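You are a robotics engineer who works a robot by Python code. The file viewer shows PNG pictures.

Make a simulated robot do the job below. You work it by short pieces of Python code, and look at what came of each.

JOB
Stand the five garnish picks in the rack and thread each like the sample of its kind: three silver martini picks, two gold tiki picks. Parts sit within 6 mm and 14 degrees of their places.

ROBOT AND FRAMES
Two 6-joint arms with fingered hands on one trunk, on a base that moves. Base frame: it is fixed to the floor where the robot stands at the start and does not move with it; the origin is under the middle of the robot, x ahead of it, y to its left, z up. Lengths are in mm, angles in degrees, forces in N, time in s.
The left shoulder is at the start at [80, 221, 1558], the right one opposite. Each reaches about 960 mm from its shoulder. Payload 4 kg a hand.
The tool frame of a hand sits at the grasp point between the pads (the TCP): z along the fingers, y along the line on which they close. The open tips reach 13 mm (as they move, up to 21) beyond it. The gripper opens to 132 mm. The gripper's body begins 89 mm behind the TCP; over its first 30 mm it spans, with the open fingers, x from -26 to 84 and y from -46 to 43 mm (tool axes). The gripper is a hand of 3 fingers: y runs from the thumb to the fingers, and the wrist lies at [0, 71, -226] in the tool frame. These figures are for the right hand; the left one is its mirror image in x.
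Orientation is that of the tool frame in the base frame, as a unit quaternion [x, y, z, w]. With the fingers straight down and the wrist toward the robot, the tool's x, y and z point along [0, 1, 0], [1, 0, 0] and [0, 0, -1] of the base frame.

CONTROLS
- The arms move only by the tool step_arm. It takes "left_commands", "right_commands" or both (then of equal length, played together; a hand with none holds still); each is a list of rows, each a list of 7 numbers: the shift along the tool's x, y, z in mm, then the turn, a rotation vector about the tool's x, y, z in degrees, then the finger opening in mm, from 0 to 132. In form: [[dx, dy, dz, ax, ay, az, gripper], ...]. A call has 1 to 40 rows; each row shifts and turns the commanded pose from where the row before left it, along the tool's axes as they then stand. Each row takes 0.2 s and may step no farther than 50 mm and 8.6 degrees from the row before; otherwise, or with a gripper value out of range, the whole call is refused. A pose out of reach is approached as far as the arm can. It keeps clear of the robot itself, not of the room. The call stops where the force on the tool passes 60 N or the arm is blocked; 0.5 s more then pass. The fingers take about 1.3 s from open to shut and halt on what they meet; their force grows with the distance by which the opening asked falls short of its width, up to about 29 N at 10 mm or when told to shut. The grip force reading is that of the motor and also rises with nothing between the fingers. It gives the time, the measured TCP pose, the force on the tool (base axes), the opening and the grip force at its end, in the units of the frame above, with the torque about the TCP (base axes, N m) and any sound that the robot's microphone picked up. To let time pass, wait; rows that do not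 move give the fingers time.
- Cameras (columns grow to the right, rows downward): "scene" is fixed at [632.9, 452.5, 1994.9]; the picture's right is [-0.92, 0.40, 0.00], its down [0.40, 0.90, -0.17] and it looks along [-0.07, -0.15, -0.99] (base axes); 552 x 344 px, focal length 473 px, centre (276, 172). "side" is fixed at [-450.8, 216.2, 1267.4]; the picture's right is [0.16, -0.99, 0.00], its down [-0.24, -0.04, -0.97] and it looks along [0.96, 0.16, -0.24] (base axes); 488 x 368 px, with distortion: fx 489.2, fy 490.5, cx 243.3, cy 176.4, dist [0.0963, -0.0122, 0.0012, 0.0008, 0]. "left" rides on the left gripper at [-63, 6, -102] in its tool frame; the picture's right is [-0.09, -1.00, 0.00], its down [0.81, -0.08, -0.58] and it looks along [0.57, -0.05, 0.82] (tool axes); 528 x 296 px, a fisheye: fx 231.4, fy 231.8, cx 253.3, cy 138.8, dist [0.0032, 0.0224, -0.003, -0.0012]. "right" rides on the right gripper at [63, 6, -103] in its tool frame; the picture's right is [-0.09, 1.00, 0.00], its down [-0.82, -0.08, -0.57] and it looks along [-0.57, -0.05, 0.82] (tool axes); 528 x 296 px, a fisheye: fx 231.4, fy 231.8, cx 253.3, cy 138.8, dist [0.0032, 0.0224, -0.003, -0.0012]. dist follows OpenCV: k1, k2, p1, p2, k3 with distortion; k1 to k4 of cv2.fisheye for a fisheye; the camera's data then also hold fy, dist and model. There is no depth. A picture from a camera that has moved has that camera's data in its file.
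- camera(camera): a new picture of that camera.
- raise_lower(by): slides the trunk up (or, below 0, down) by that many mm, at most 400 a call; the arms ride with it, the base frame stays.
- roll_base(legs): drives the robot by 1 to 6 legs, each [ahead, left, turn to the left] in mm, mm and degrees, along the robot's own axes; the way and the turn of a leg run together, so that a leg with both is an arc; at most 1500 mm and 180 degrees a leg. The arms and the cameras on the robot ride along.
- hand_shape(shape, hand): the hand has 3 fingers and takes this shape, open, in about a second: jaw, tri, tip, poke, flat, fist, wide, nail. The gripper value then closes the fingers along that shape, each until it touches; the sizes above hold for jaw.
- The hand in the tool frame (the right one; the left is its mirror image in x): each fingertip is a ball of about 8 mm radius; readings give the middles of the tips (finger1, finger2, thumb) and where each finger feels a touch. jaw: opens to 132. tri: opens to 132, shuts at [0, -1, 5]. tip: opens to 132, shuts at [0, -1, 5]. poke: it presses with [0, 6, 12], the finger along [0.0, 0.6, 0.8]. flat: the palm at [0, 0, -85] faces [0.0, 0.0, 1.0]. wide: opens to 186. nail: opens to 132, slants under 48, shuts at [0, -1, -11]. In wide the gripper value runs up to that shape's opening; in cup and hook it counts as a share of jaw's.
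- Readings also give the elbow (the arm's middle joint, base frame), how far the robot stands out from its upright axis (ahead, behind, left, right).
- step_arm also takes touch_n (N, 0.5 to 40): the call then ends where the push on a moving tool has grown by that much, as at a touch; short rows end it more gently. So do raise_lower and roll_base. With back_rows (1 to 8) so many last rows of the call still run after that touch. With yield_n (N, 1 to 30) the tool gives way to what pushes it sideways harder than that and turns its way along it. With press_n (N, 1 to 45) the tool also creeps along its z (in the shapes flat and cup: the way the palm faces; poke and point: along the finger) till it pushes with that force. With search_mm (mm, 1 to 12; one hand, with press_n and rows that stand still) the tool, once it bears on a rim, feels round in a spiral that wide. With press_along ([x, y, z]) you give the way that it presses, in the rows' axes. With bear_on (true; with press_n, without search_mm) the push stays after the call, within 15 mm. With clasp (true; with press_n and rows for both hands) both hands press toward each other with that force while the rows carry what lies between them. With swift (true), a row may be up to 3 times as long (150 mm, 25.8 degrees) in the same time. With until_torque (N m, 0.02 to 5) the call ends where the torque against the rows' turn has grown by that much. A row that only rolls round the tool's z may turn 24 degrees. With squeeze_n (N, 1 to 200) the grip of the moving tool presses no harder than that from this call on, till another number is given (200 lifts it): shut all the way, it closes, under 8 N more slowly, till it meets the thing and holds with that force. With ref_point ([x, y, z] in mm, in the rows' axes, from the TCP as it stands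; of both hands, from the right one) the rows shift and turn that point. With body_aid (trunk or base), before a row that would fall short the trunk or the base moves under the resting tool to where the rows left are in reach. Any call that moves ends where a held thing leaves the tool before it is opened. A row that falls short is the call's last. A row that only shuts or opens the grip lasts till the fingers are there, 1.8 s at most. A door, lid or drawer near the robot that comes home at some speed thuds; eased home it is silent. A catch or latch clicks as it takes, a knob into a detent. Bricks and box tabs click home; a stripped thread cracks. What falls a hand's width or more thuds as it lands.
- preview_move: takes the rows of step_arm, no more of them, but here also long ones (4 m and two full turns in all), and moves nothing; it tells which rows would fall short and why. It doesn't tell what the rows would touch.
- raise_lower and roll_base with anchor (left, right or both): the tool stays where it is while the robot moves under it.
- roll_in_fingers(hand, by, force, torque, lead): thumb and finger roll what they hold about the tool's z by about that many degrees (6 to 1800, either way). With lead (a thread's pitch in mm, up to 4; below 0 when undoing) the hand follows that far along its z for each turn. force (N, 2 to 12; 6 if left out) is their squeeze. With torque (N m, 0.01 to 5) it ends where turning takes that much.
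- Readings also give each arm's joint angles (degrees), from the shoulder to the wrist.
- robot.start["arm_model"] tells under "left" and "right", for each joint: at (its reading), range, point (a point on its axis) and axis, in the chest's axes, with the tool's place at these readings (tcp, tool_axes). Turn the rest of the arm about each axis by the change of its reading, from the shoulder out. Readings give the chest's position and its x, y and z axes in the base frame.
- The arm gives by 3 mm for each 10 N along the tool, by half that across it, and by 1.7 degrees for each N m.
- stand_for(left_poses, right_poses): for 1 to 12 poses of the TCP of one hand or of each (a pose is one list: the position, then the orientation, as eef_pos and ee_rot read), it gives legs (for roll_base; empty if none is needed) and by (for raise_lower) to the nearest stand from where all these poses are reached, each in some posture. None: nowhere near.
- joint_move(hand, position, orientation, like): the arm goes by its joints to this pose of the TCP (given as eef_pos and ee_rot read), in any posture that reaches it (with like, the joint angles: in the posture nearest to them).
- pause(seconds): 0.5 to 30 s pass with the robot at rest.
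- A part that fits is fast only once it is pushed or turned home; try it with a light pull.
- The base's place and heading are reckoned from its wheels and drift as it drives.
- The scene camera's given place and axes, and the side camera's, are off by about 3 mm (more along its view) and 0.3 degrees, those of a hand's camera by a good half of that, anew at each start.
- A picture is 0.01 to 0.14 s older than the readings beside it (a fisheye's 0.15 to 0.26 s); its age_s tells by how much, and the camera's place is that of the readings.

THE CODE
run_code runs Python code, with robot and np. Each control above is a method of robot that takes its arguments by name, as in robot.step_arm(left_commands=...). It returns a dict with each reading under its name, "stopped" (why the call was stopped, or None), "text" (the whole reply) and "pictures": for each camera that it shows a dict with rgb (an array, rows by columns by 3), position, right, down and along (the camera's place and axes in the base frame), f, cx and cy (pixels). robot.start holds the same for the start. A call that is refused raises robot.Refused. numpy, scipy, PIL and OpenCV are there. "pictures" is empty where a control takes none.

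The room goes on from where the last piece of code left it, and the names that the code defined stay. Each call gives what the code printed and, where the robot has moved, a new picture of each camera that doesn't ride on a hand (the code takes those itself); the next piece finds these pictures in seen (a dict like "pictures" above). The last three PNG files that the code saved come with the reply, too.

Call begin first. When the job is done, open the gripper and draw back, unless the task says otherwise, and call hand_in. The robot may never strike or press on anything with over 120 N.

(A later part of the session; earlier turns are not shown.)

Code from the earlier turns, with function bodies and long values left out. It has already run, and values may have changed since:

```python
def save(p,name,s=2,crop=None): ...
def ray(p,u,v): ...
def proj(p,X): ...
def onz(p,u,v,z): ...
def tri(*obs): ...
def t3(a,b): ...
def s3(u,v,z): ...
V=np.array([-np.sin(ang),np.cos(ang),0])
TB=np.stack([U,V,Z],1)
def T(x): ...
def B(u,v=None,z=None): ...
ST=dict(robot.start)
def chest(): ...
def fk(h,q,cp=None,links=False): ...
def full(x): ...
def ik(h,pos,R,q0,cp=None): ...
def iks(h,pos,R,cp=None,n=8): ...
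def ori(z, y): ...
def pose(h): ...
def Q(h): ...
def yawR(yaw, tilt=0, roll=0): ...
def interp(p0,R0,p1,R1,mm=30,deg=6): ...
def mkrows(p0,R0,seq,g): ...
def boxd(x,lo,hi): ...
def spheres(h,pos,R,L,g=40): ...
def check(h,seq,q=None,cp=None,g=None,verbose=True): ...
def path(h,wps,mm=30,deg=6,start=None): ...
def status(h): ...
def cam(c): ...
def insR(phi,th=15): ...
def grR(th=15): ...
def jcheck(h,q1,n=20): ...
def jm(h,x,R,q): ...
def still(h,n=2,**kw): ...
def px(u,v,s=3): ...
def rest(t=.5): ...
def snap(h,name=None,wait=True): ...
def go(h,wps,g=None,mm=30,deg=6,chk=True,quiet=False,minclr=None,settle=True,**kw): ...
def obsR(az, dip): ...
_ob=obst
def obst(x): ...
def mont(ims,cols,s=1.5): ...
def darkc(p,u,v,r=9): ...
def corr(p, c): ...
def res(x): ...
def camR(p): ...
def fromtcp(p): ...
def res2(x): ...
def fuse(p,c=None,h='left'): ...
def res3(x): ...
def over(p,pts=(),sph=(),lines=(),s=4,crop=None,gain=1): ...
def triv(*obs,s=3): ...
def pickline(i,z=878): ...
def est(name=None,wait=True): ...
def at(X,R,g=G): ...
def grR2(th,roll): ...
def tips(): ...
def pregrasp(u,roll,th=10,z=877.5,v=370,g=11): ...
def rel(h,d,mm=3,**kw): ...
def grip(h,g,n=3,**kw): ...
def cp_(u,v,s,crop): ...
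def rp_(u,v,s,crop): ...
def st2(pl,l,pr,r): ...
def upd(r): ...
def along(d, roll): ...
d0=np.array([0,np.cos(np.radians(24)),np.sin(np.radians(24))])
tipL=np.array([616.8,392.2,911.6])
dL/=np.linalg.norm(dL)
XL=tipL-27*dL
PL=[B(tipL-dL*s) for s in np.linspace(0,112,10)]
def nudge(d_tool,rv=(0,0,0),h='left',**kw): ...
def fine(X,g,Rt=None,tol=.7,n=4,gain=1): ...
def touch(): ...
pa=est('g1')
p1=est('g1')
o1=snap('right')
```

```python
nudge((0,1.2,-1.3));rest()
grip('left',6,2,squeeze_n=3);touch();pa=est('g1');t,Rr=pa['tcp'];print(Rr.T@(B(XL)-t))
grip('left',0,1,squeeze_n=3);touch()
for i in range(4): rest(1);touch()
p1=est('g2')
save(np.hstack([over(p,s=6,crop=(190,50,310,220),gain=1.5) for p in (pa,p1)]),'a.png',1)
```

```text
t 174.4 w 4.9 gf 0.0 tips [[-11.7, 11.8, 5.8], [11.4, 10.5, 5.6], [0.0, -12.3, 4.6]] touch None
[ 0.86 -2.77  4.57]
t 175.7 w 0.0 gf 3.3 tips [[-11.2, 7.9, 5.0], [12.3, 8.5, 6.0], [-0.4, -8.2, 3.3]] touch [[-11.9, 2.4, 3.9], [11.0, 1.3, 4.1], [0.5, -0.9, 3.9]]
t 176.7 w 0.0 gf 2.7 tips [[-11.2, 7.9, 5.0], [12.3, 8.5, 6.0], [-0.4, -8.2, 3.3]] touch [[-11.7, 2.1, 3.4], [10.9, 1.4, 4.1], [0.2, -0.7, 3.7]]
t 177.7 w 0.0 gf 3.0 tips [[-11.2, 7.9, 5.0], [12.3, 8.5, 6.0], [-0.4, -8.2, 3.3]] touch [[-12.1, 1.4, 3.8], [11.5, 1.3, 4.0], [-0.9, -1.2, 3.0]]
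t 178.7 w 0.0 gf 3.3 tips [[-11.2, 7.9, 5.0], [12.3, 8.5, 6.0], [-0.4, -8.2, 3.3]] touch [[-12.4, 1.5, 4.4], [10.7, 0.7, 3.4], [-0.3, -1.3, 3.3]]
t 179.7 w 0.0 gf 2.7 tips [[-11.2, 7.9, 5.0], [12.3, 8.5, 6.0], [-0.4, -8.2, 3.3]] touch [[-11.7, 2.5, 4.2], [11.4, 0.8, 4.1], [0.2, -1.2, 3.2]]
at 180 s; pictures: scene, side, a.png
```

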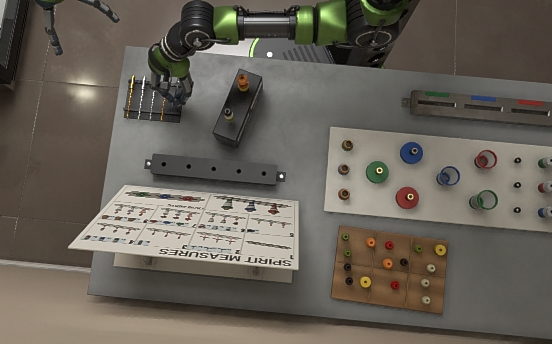

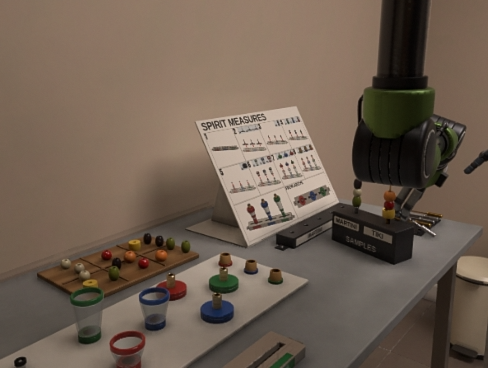

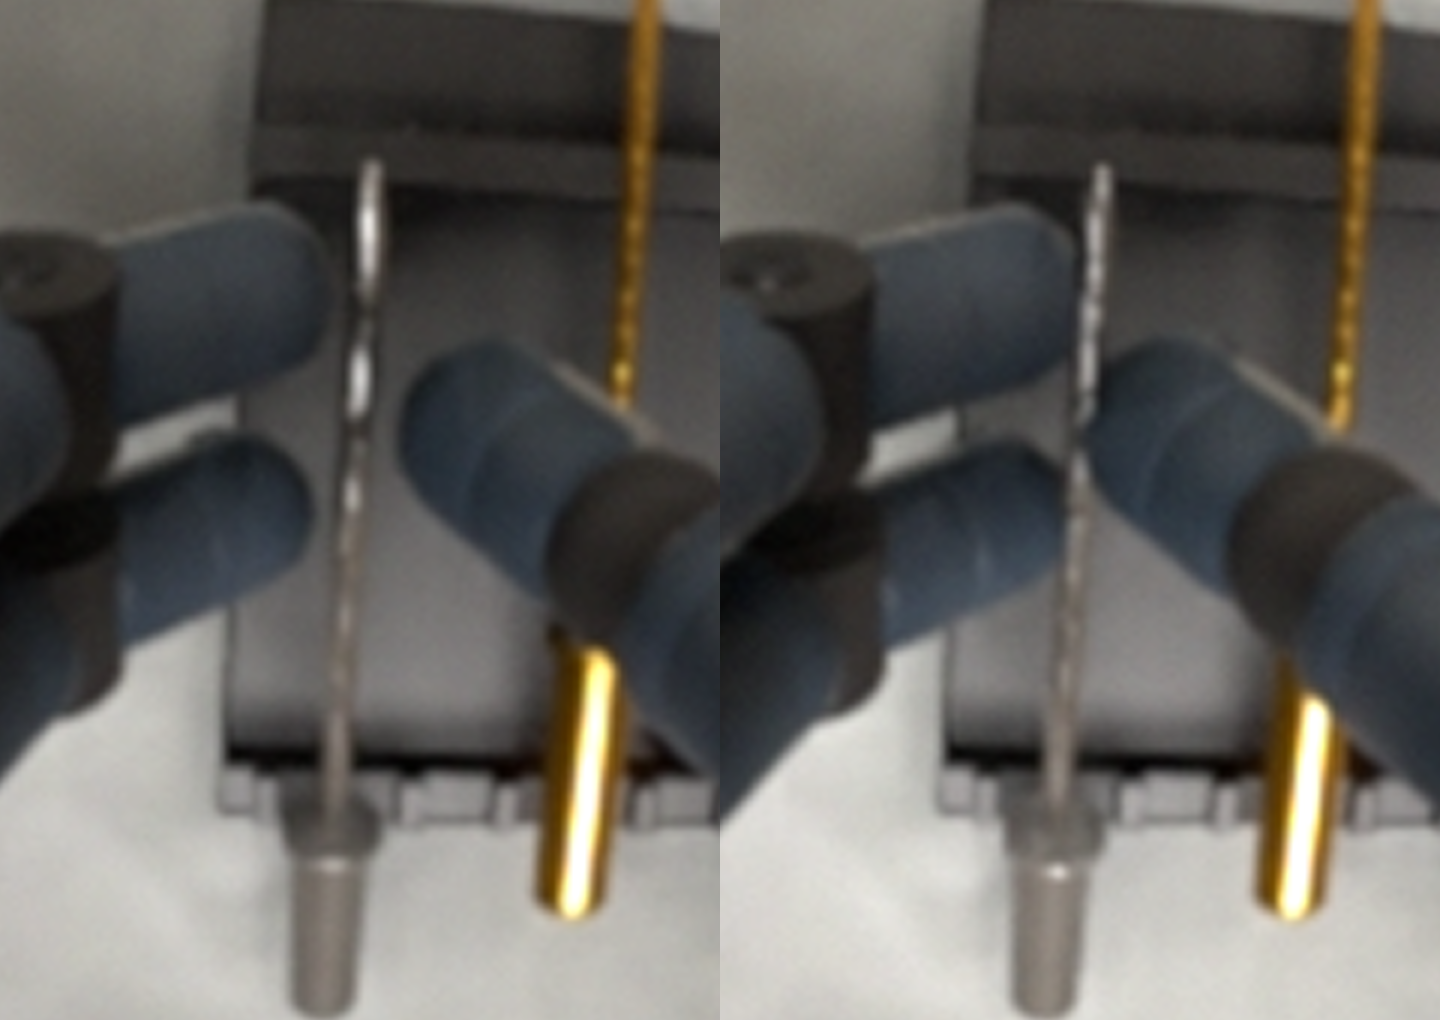

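```python
def tmean(n=3,dt=.5):
    a=[]
    for i in range(n):
        rest(dt)
        if ST.get('left_touch') is not None and all(x is not None and len(x)==3 for x in ST['left_touch']) and len(ST['left_touch'])==3: a.append(ST['left_touch'])
        else: print('touch',ST.get('left_touch'))
    print('t',ST['clock'],'touch',np.mean(a,0).round(1).tolist() if a else None,'tips',ST['left_fingertips'],'gf',ST['left_grasp_force'])
rel('left',(0,0,8),mm=2);tmean();pa=est('g1');tmean(4);p1=est('g2');o1=snap('right')
save(np.hstack([over(p,s=6,crop=(190,50,310,230),gain=1.5) for p in (pa,p1)]),'a.png',1)
save(over(o1,lines=[PL],s=7)[::-1,::-1][110*7:270*7,150*7:320*7],'b.png',1)
```

```text
t 183.3 touch [[-11.2, 3.0, 1.1], [11.2, 0.9, 4.4], [1.0, -1.0, 3.0]] tips [[-11.8, 8.3, 4.9], [12.3, 8.5, 6.0], [-0.4, -8.2, 3.3]] gf 2.6
t 185.9 touch [[-11.2, 2.8, 0.9], [10.8, 1.2, 4.0], [1.0, -1.1, 3.3]] tips [[-11.8, 8.3, 4.9], [11.7, 7.0, 3.7], [-0.4, -8.2, 3.3]] gf 3.0
at 187 s; pictures: scene, side, a.png, b.png
```

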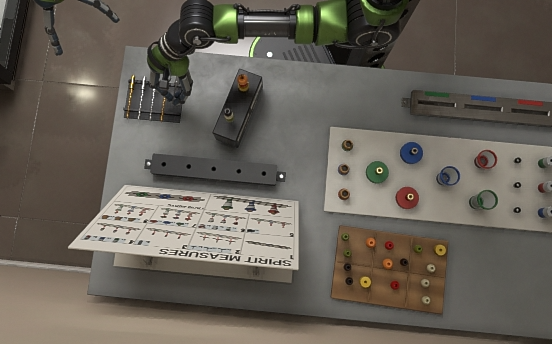

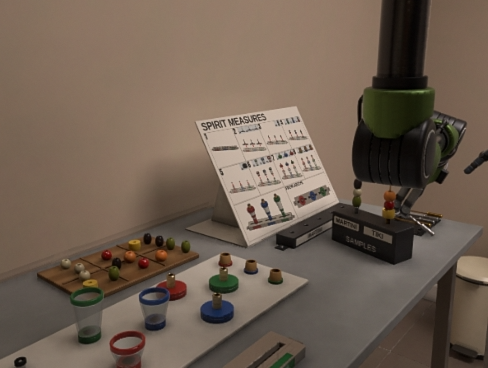

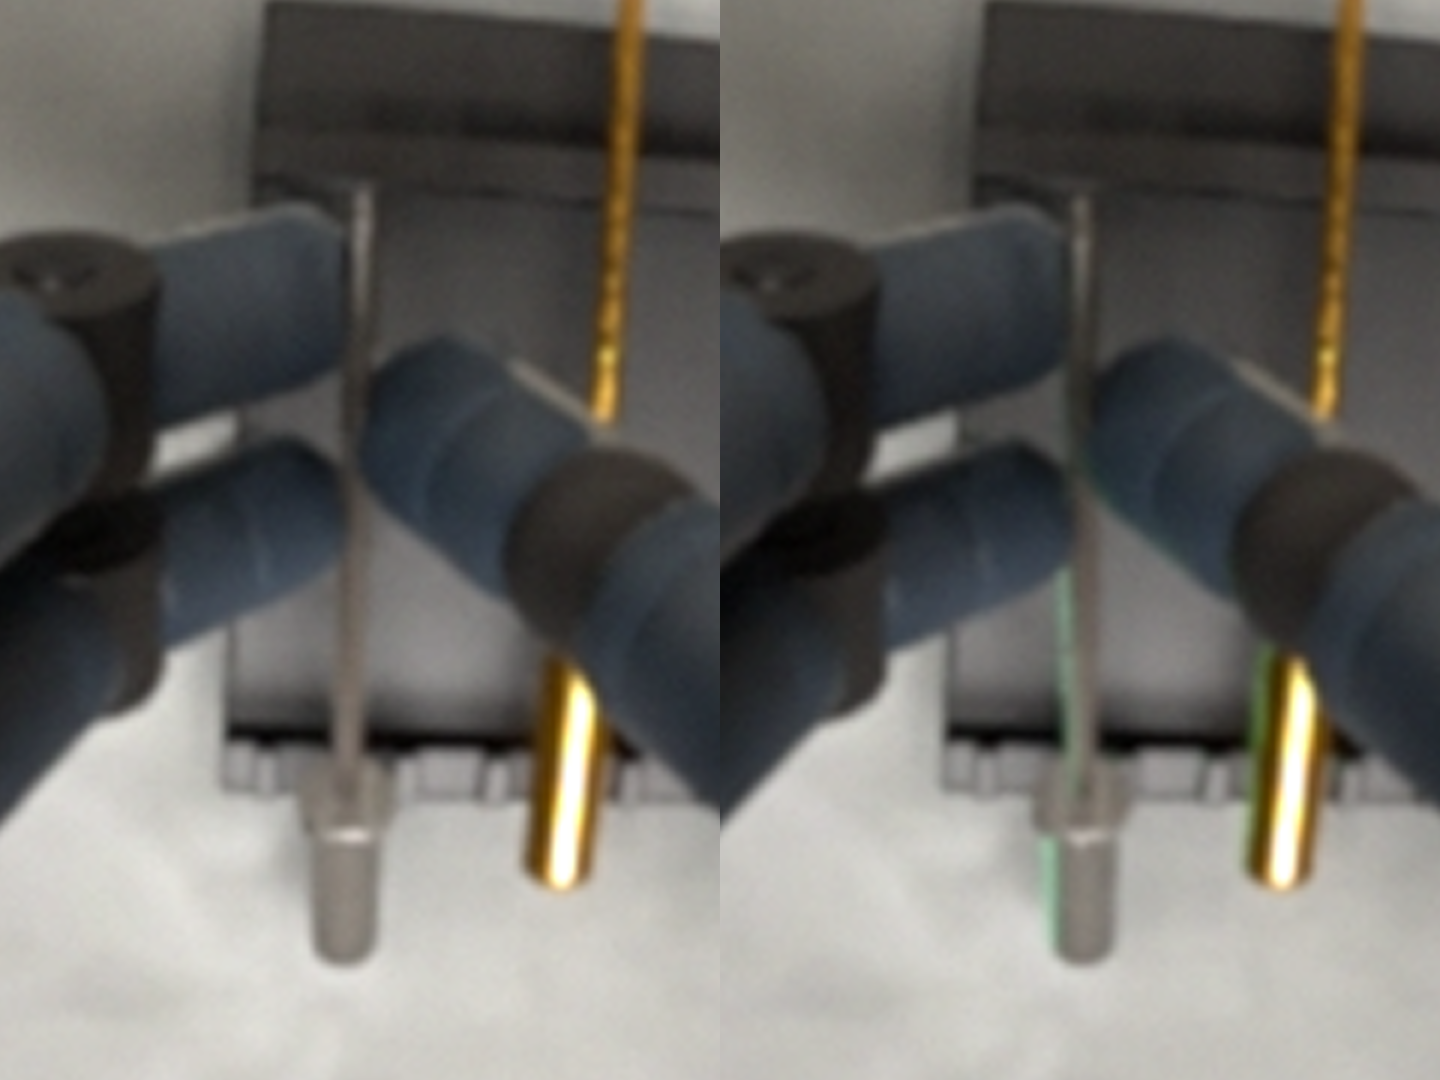

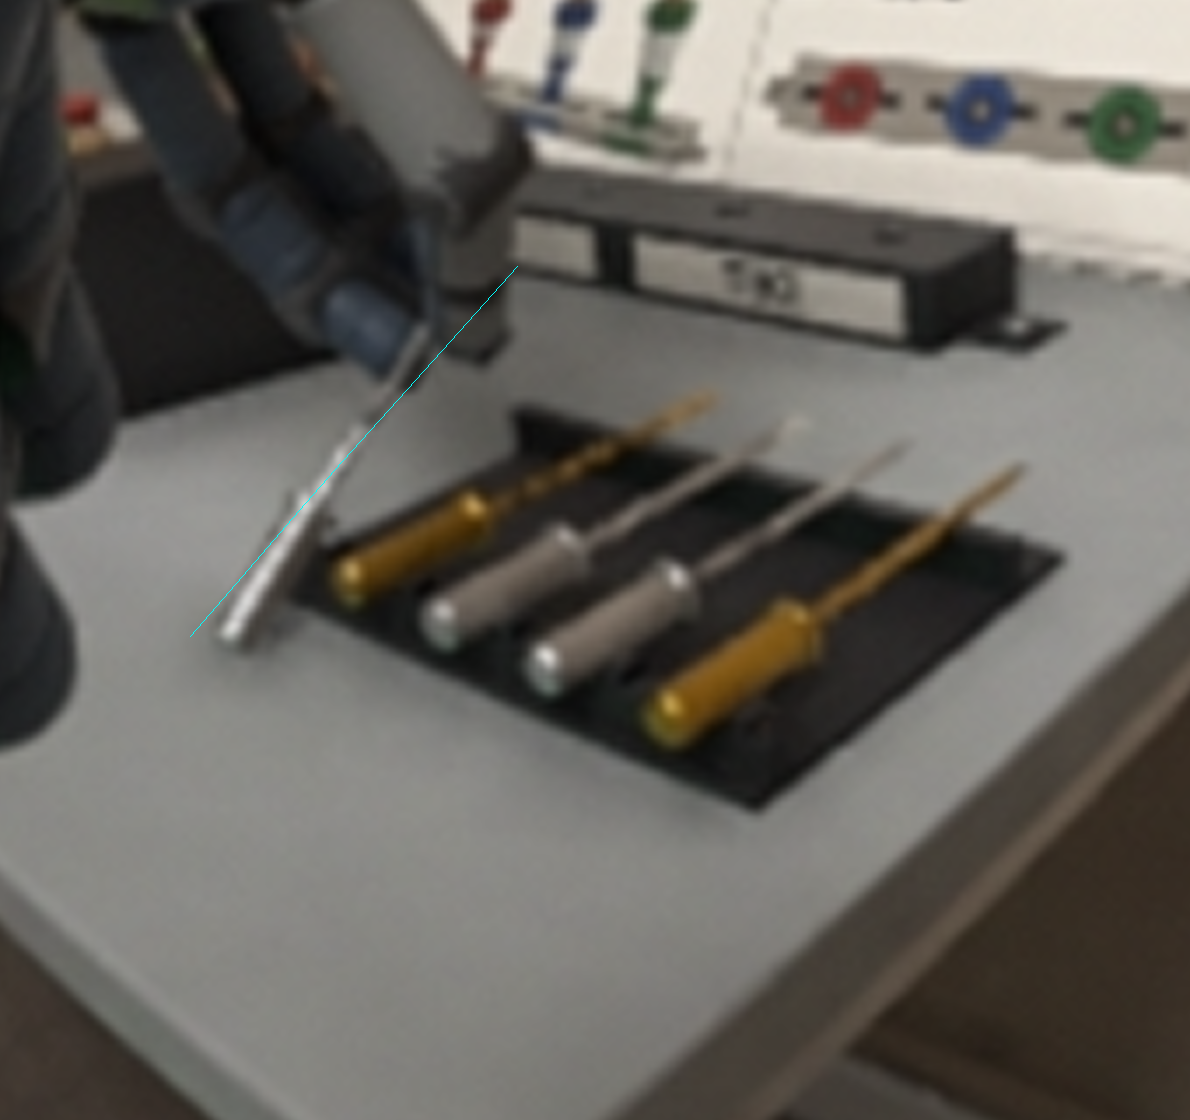

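```python
upd(robot.step_arm(left_commands=[[0,0,1,0,0,0,0]]*4));tmean(2)
upd(robot.step_arm(left_commands=[[0,0,1,0,0,0,0]]*3));tmean(2);pa=est('g1')
for g in [3.5,7,14]: grip('left',g,2)
p1=est('g2');o1=snap('right')
save(np.hstack([over(p,s=6,crop=(190,50,310,230),gain=1.5) for p in (pa,p1)]),'a.png',1)
save(over(o1,lines=[PL],s=7)[::-1,::-1][110*7:270*7,150*7:320*7],'b.png',1)
```

```text
t 189.1 touch [[-12.0, 2.1, 0.8], [10.8, 1.2, 2.8], [0.8, -1.5, 1.6]] tips [[-11.8, 8.3, 4.9], [11.7, 7.0, 3.7], [-0.4, -8.2, 3.3]] gf 3.3
t 191.0 touch [[-12.2, 1.9, 2.0], [11.4, 1.0, 3.2], [0.8, -1.3, 2.2]] tips [[-11.8, 8.3, 4.9], [11.7, 7.0, 3.7], [-0.4, -8.2, 3.3]] gf 2.6
at 195 s; pictures: scene, side, a.png, b.png
```

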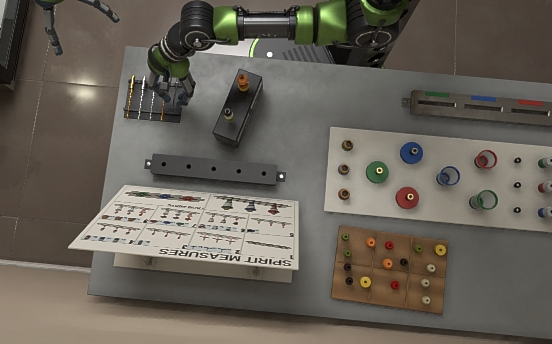

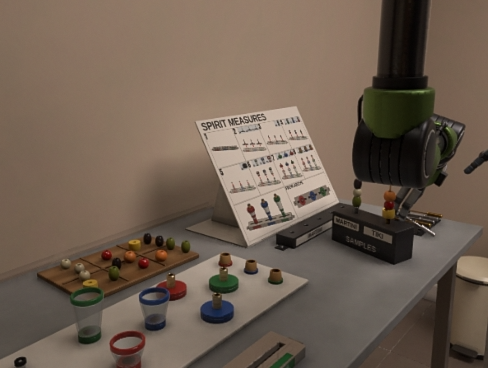

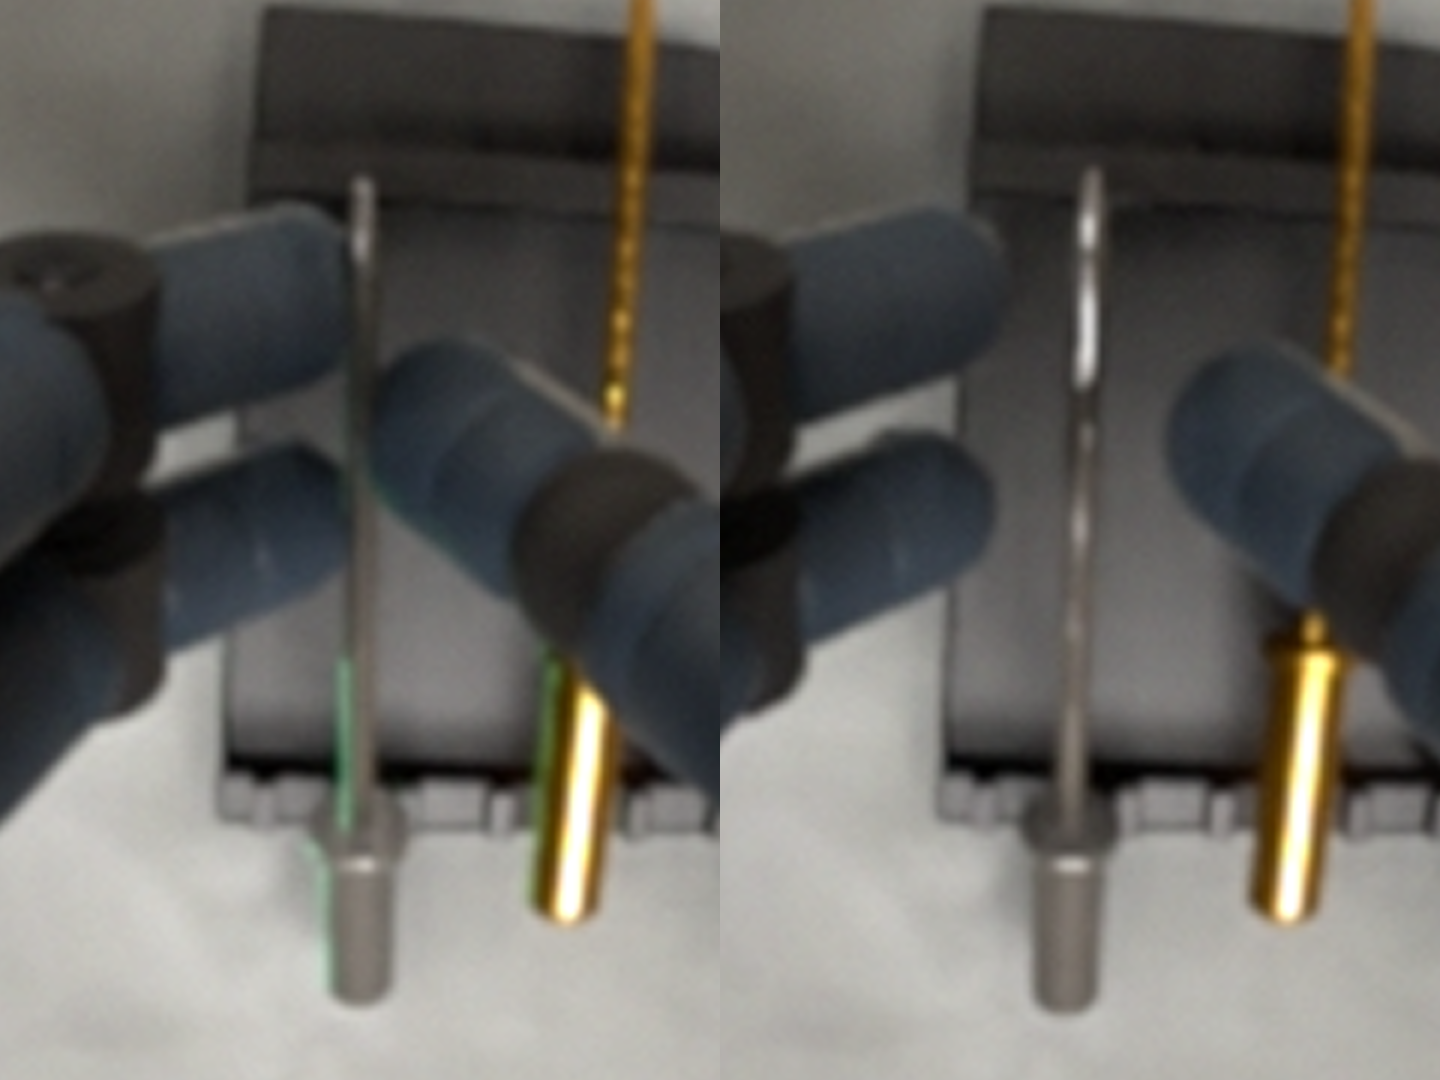

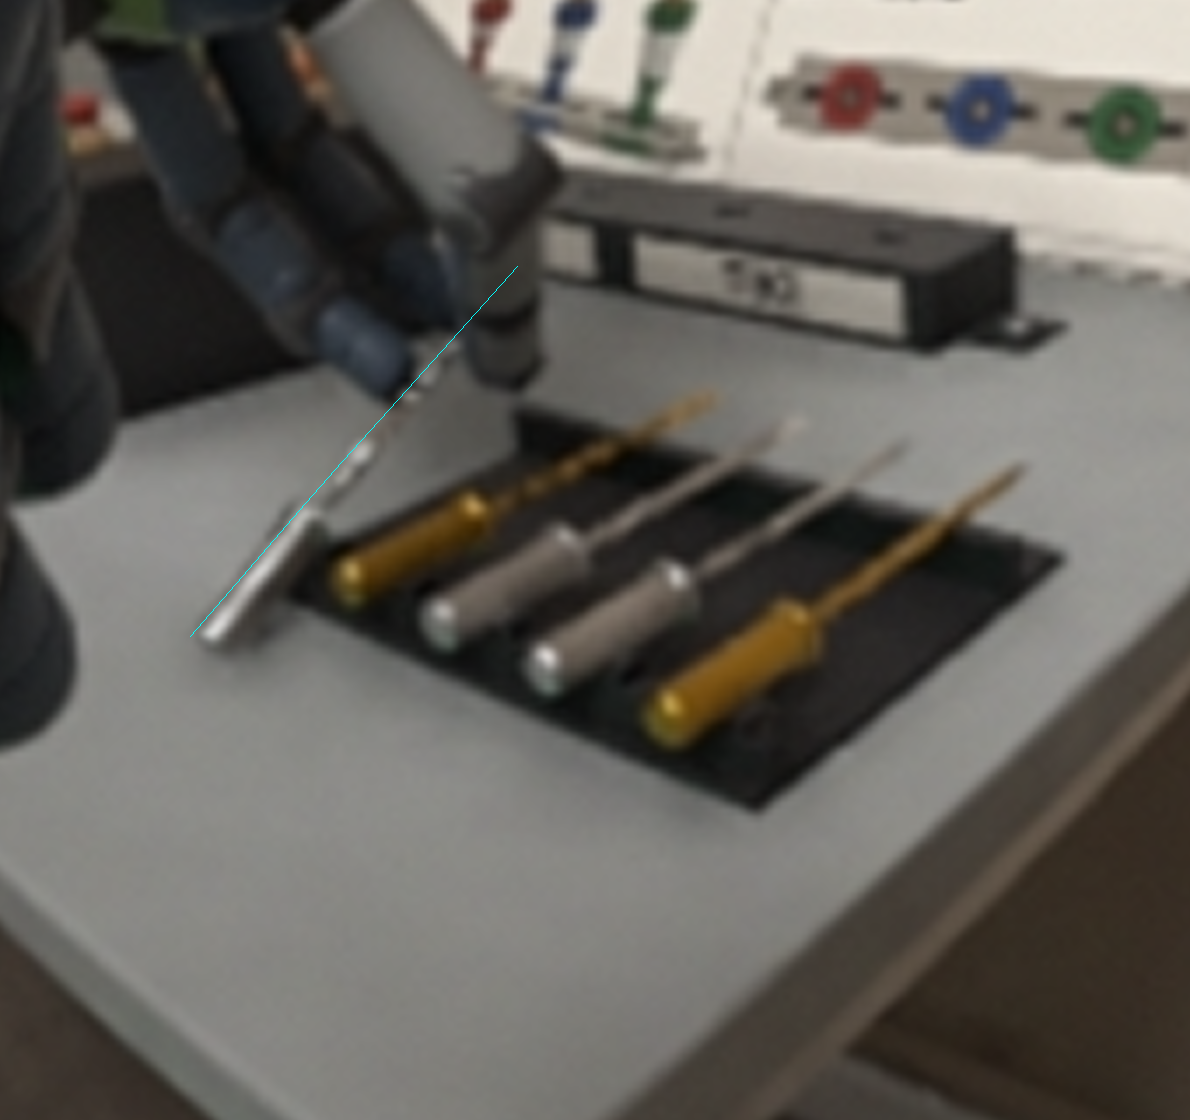

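```python
def onplane(p,u,v,X,n):
    o,d=ray(p,u,v);return T(o+d*((B(X)-o)@B(n))/(d@B(n)))
nL=np.cross([1,0,0],dL)
tp=onplane(p1,*cp_(1094-720,170,6,(190,50)),tipL,nL);co=onplane(p1,*cp_(1068-720,828,6,(190,50)),tipL,nL);print(tp,co)
d1=(tp-co)/np.linalg.norm(tp-co);X1=co+d1*29;print(d1,X1)
for roll in(-3,-8,-12):
    R=along(d1,roll);check('left',[(B(at(X1,R)),R)],g=12)
```

```text
[613.48 393.83 912.35] [617.53 323.62 880.04]
[-0.05  0.91  0.42] [616.01 349.93 892.15]
ikerr 14.3 {'table': 17, 'wall': 462, 'sign': 213, 'box': 93, 'smp': 47, 'mat': 196} 
 qend [-23.  -6.  97. -17. -47. 172.] min [-23.  -6.  97. -17. -47. 172.] max [-23.  -6.  97. -17. -47. 172.] maxstep 0
ikerr 12.2 {'table': 15, 'wall': 462, 'sign': 213, 'box': 85, 'smp': 42, 'mat': 197} 
 qend [-23.  -9.  98. -17. -41. 172.] min [-23.  -9.  98. -17. -41. 172.] max [-23.  -9.  98. -17. -41. 172.] maxstep 0
ikerr 10.4 {'table': 15, 'wall': 461, 'sign': 212, 'box': 79, 'smp': 35, 'mat': 194} 
 qend [-22. -11.  99. -17. -35. 172.] min [-22. -11.  99. -17. -35. 172.] max [-22. -11.  99. -17. -35. 172.] maxstep 0
at 195 s; pictures: none, as the robot has not moved
```

```python
grip('left',20,2)
upd(robot.step_arm(left_commands=[[0,0,-8,0,0,0,20]]*4));rest()
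go('left',[((620,420,990),along(d0*[1,1,.5],0))],g=110)
r=upd(robot.roll_base(legs=[[float(-80*V[0]),float(-80*V[1]),0]]));rest(2);status('left');print(ST['robot x, y, heading'])
R=along(d0*[1,1,.5],0)
go('left',[((585,360,935),R)],minclr=5);pa=est('la')
go('left',[((660,360,935),R)],minclr=5);pb=est('lb')
save(np.hstack([over(pa,lines=[PL],s=5,crop=(230,10,380,230),gain=1.3),over(pb,lines=[PL],s=5,crop=(120,10,270,230),gain=1.3)]),'a.png',1)
```

```text
left T [619.58 420.78 991.2 ] z [-0.004, 0.22, -0.976] y [-1.0, -0.0, 0.004] F [-0.02  0.45  0.  ] w 110.9 gf 0.0 q [ -8.   0. 109.   4. -68. 154.] t 199.1
left T [618.36 341.51 992.  ] z [-0.004, 0.22, -0.976] y [-1.0, -0.0, 0.004] F [-0.04 -0.14 -1.2 ] w 110.9 gf 0.1 q [ -8.   0. 109.   4. -68. 154.] t 203.1
[166.5, -177.6, 0.2]
left T [586.71 360.35 933.9 ] z [0.003, 0.217, -0.976] y [-1.0, -0.004, -0.004] F [-0.68  0.2  -0.1 ] w 110.9 gf 0.0 q [ -3.  -4. 104.   9. -59. 148.] t 204.8
left T [658.31 359.57 934.9 ] z [0.0, 0.217, -0.976] y [-1.0, -0.003, -0.001] F [ 0.05 -0.09  0.7 ] w 110.9 gf 0.1 q [ -8.   6.  93.   5. -57. 153.] t 206.9
at 207 s; pictures: scene, side, a.png
```

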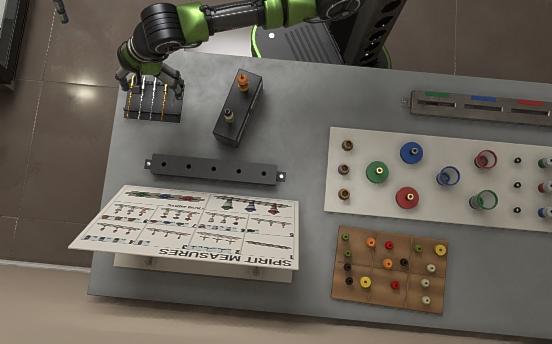

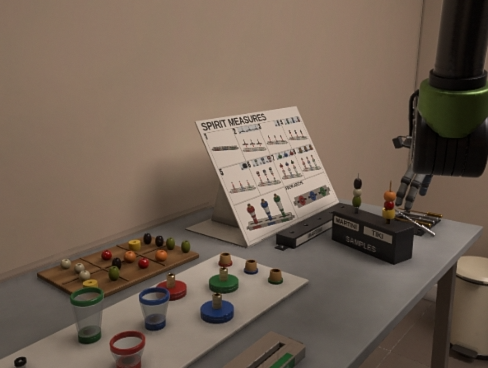

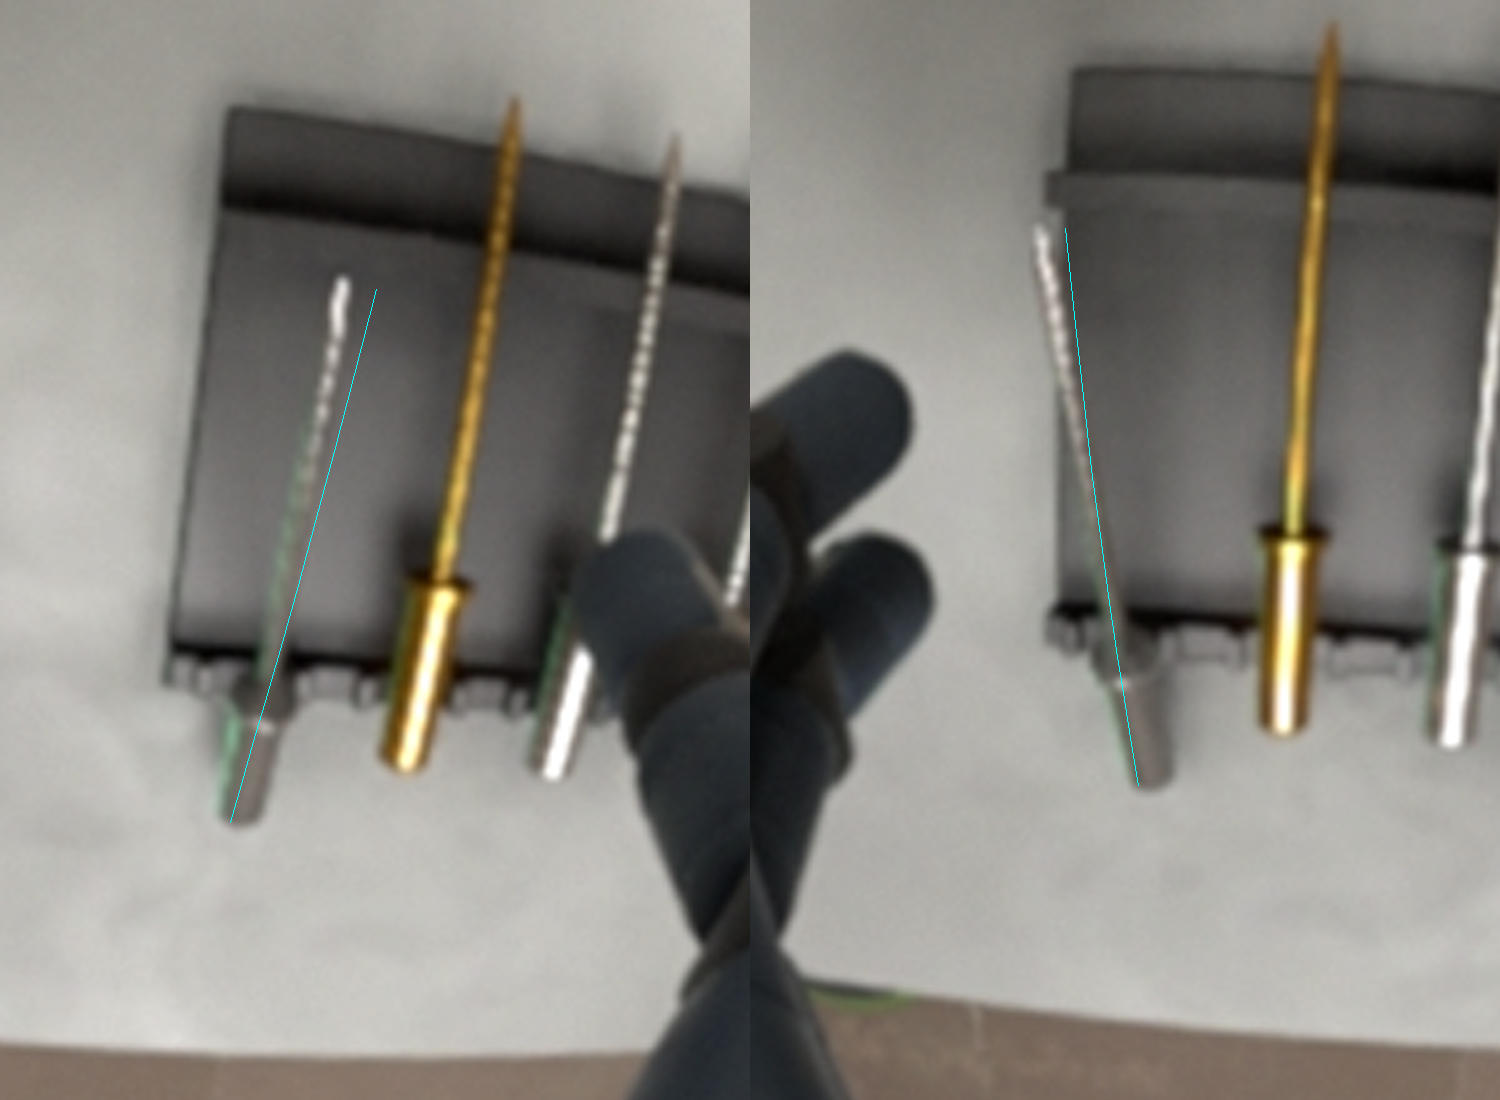

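```python
M={}
for n,l,r in [('tip',(344,273),(1038,220)),('collar',(265,699),(1123,664)),('end',(240,812),(1150,775)),('gtip',(517,96),(1334,21)),('gcollar',(441,583),(1293,537))]:
    M[n],e=st2(pa,cp_(*l,5,(230,10)),pb,cp_(r[0]-750,r[1],5,(120,10)));print(n,M[n],e)
MAT=[(t3(a,b)[0]@TB) for a,b in [((1042,436),(827,812)),((1031,507),(753,785)),((1031,583),(675,763)),((1138,511),(671,807)),((1243,454),(651,884)),((1229,592),(513,825)),((1351,527),(463,882))]]
print(np.array(MAT))
def obst(x):
    d=_ob(x); m=[boxd(x,[-450,380,860],[-20,610,965]),boxd(x,[-450,380,860],[228,600,866])]
    for c in MAT[:3]: m.append(boxd(x,[c[0]-14,c[1]-14,860],[c[0]+14,c[1]+14,c[2]+3]))
    for c in MAT[3:6]: m.append(boxd(x,[c[0]-26,c[1]-26,860],[c[0]+26,c[1]+26,c[2]+3]))
    d['mat']=np.min(m,0); return d
d1=M['tip']-M['collar'];d1/=np.linalg.norm(d1);X1=M['collar']+d1*29;print(d1,X1,np.degrees(np.arcsin(d1[2])))
R1=along(d1,0)
for phi in(45,55,65):
    print(phi);check('left',path('left',[(at(X1,R1),R1),((616,360,960),None),((600,440,1060),insR(70,45)),((520,520,1080),insR(phi,15)),((382,522,1030),insR(phi,0)),((382,525,932),None)]),g=3)
    check('left',[(B(382,525,932),insR(phi,0))],q=full([60,-20,80,80,-80,-20]),g=3)
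```

```text
tip [612.93 393.29 910.34] [0.28 0.28]
collar [617.86 321.31 877.39] [0.7 0.7]
end [619.62 291.89 863.22] [0.05 0.05]
gtip [644.53 423.38 874.22] [0.04 0.04]
gcollar [644.66 344.08 875.22] [0.19 0.19]
[[187.4  437.55 886.08]
 [191.7  496.48 885.94]
 [187.32 557.29 886.23]
 [109.9  494.68 900.77]
 [ 30.52 441.2  901.22]
 [ 36.24 551.29 900.3 ]
 [-50.14 494.95 918.22]]
[-0.06  0.91  0.42] [616.06 347.63 889.44] 24.544976578704915
45
ikerr 0.0 {'table': 5, 'wall': 301, 'sign': 58, 'box': 69, 'smp': 39, 'mat': -21} 
 qend [ 66.  -8.  69.  90. -90. -30.] min [-14. -18.  69. -15. -90. -30.] max [ 66.   3. 119.  90. -47. 166.] maxstep 15.0
ikerr 0.0 {'table': 5, 'wall': 301, 'sign': 58, 'box': 69, 'smp': 90, 'mat': -21} 
 qend [ 66.  -8.  69.  90. -90. -30.] min [ 66.  -8.  69.  90. -90. -30.] max [ 66.  -8.  69.  90. -90. -30.] maxstep 0
55
ikerr 0.0 {'table': 5, 'wall': 302, 'sign': 58, 'box': 60, 'smp': 31, 'mat': -4} 
 qend [ 61. -13.  73.  98. -77. -31.] min [-14. -22.  73. -15. -77. -31.] max [ 61.   3. 119.  98. -41. 166.] maxstep 16.0
ikerr 0.0 {'table': 5, 'wall': 302, 'sign': 58, 'box': 60, 'smp': 76, 'mat': -4} 
 qend [ 61. -13.  73.  98. -77. -31.] min [ 61. -13.  73.  98. -77. -31.] max [ 61. -13.  73.  98. -77. -31.] maxstep 0
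65
ikerr 0.0 {'table': 5, 'wall': 303, 'sign': 59, 'box': 45, 'smp': 21, 'mat': 7} 
 qend [ 53. -17.  76. 108. -62. -36.] min [-14. -26.  76. -15. -62. -36.] max [ 53.   3. 119. 108. -31. 166.] maxstep 18.0
ikerr 0.0 {'table': 5, 'wall': 303, 'sign': 59, 'box': 45, 'smp': 61, 'mat': 7} 
 qend [ 53. -17.  76. 108. -62. -36.] min [ 53. -17.  76. 108. -62. -36.] max [ 53. -17.  76. 108. -62. -36.] maxstep 0
at 207 s; pictures: none, as the robot has not moved
```

```python
G=np.array([0,0.0,5.2]);X1=X1+[0,0,1.2];zT=TB.T@R1[:,2]
go('left',[(at(X1-30*zT,R1,G),R1)],g=14,minclr=5,quiet=True);still('left',4);est()
go('left',[(at(X1-10*zT,R1,G),R1)],mm=6,quiet=True);fine(X1-10*zT,G,R1,tol=1,n=2)
go('left',[(at(X1,R1,G),R1)],mm=3,quiet=True,touch_n=3);p=fine(X1,G,R1,n=3);t,Rr=p['tcp'];touch()
PL=[B(X1+d1*s) for s in np.linspace(-62,50,10)]
save(over(p,lines=[PL],pts=[t+Rr@G],s=6,crop=(180,20,330,210),gain=1.4),'a.png',1)
```

```text
err [-1.27 -0.43  0.5 ] [-0.01 -0.06 -0.14]
 err [0.94 0.06 0.44] [-0.02 -0.08 -0.13]
 err [ 0.46 -1.03 -1.22] [-0.03 -0.06 -0.11]
 err [-0.21  0.25  0.72] [-0.18  0.31  0.36]
 err [-0.36 -0.51  0.03] [ 0.17 -0.12  0.14]
t 218.5 w 15.4 gf 0.0 tips [[-11.7, 15.0, 4.7], [11.8, 15.0, 5.2], [0.6, -16.2, 4.1]] touch None
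at 219 s; pictures: scene, side, a.png
```

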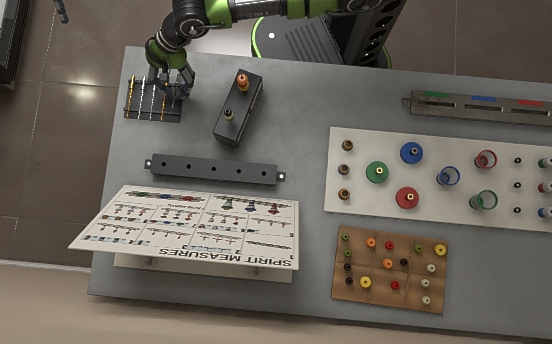

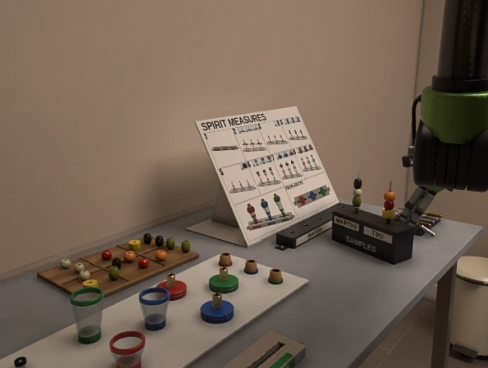

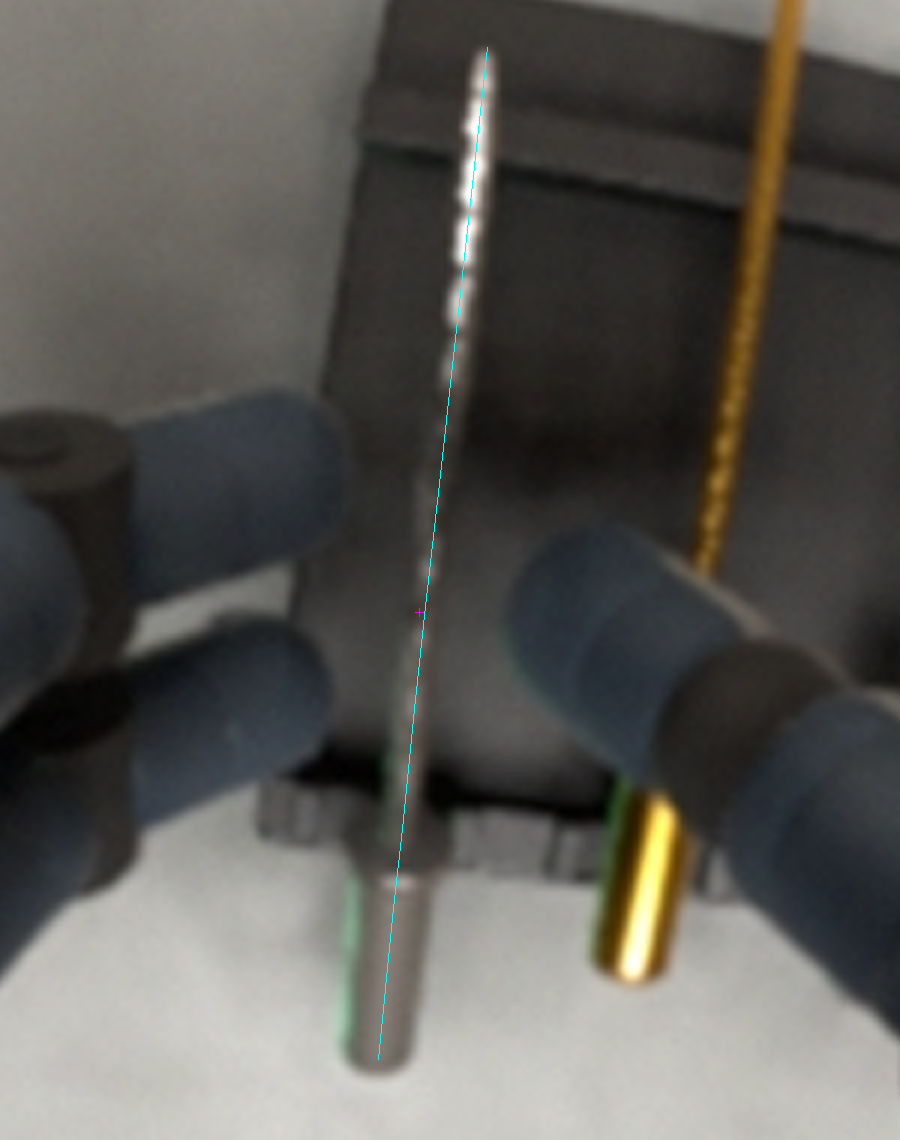

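```python
grip('left',6,2,squeeze_n=3);grip('left',0,1,squeeze_n=3);tmean(5)
p1=est('g1');save(over(p1,lines=[PL],s=6,crop=(180,20,330,210),gain=1.4),'a.png',1)
```

```text
t 224.1 touch [[-10.9, 0.9, 6.0], [11.9, 2.2, 5.1], [-0.0, -0.8, 5.2]] tips [[-12.4, 6.8, 4.8], [11.7, 8.5, 4.8], [0.1, -9.5, 3.9]] gf 3.2
at 225 s; pictures: scene, side, a.png
```

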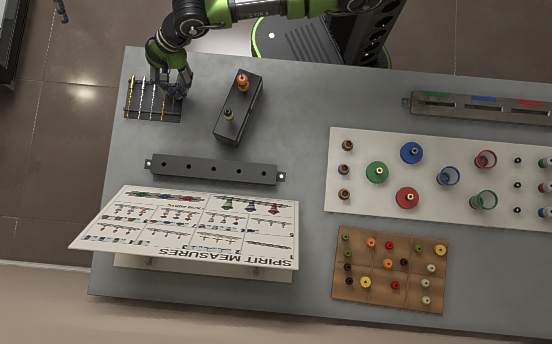

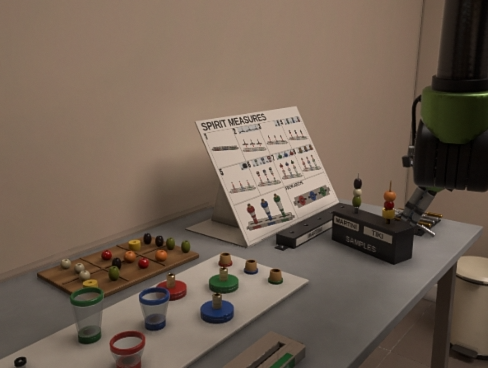

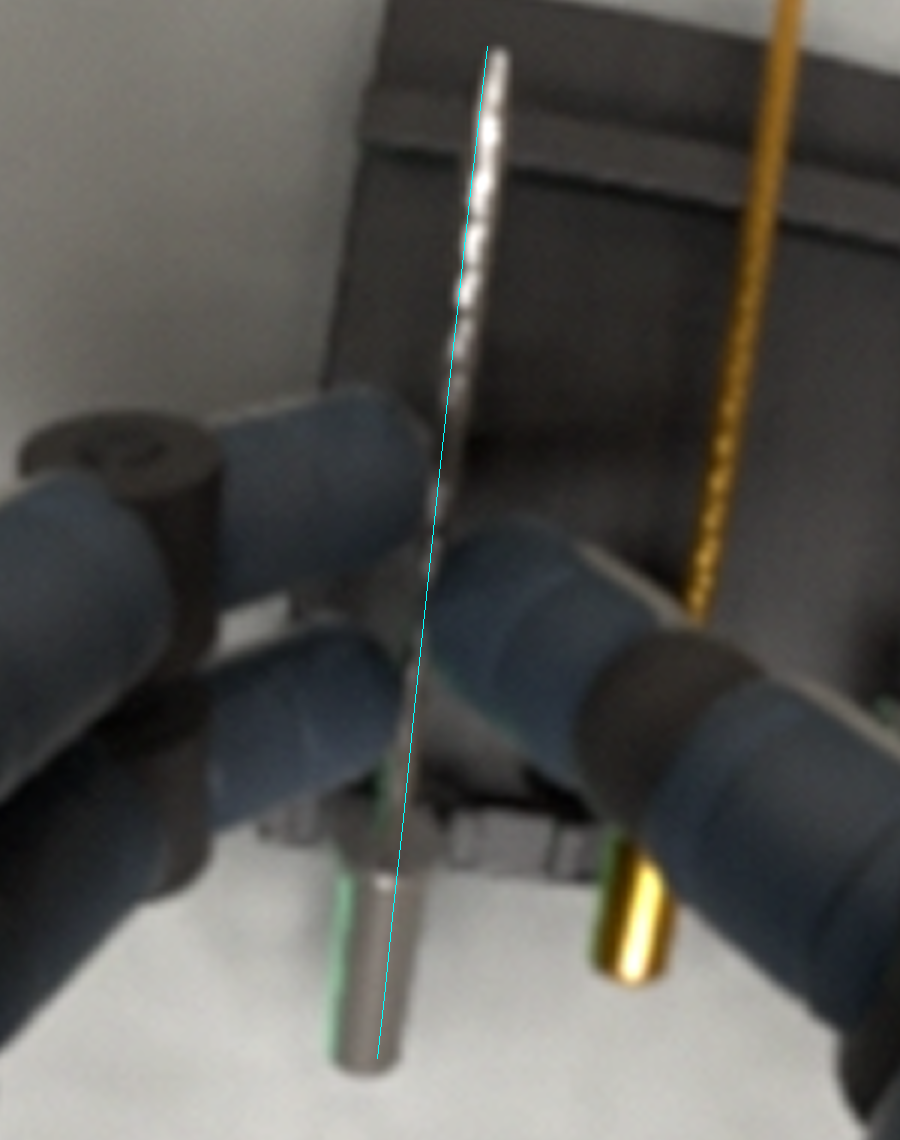

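```python
grip('left',0,2,squeeze_n=6);tmean(3)
rel('left',(0,0,6),mm=1.5);tmean(4)
p1=est('g1');o1=snap('right');save(over(p1,s=6,crop=(180,20,330,210),gain=1.4),'a.png',1)
save(over(o1,lines=[PL],s=7)[::-1,::-1][110*7:270*7,190*7:360*7],'b.png',1)
```

```text
t 226.5 touch [[-11.2, 1.2, 6.1], [12.3, 1.9, 5.1], [0.5, -1.9, 5.1]] tips [[-11.9, 7.1, 5.1], [11.7, 8.5, 4.8], [-0.1, -8.4, 4.1]] gf 6.5
t 230.3 touch [[-11.1, 0.9, 5.8], [11.9, 2.3, 6.2], [-0.1, -2.1, 6.2]] tips [[-11.9, 7.1, 5.1], [11.7, 8.5, 4.8], [-0.1, -8.4, 4.1]] gf 6.0
at 231 s; pictures: scene, side, a.png, b.png
```

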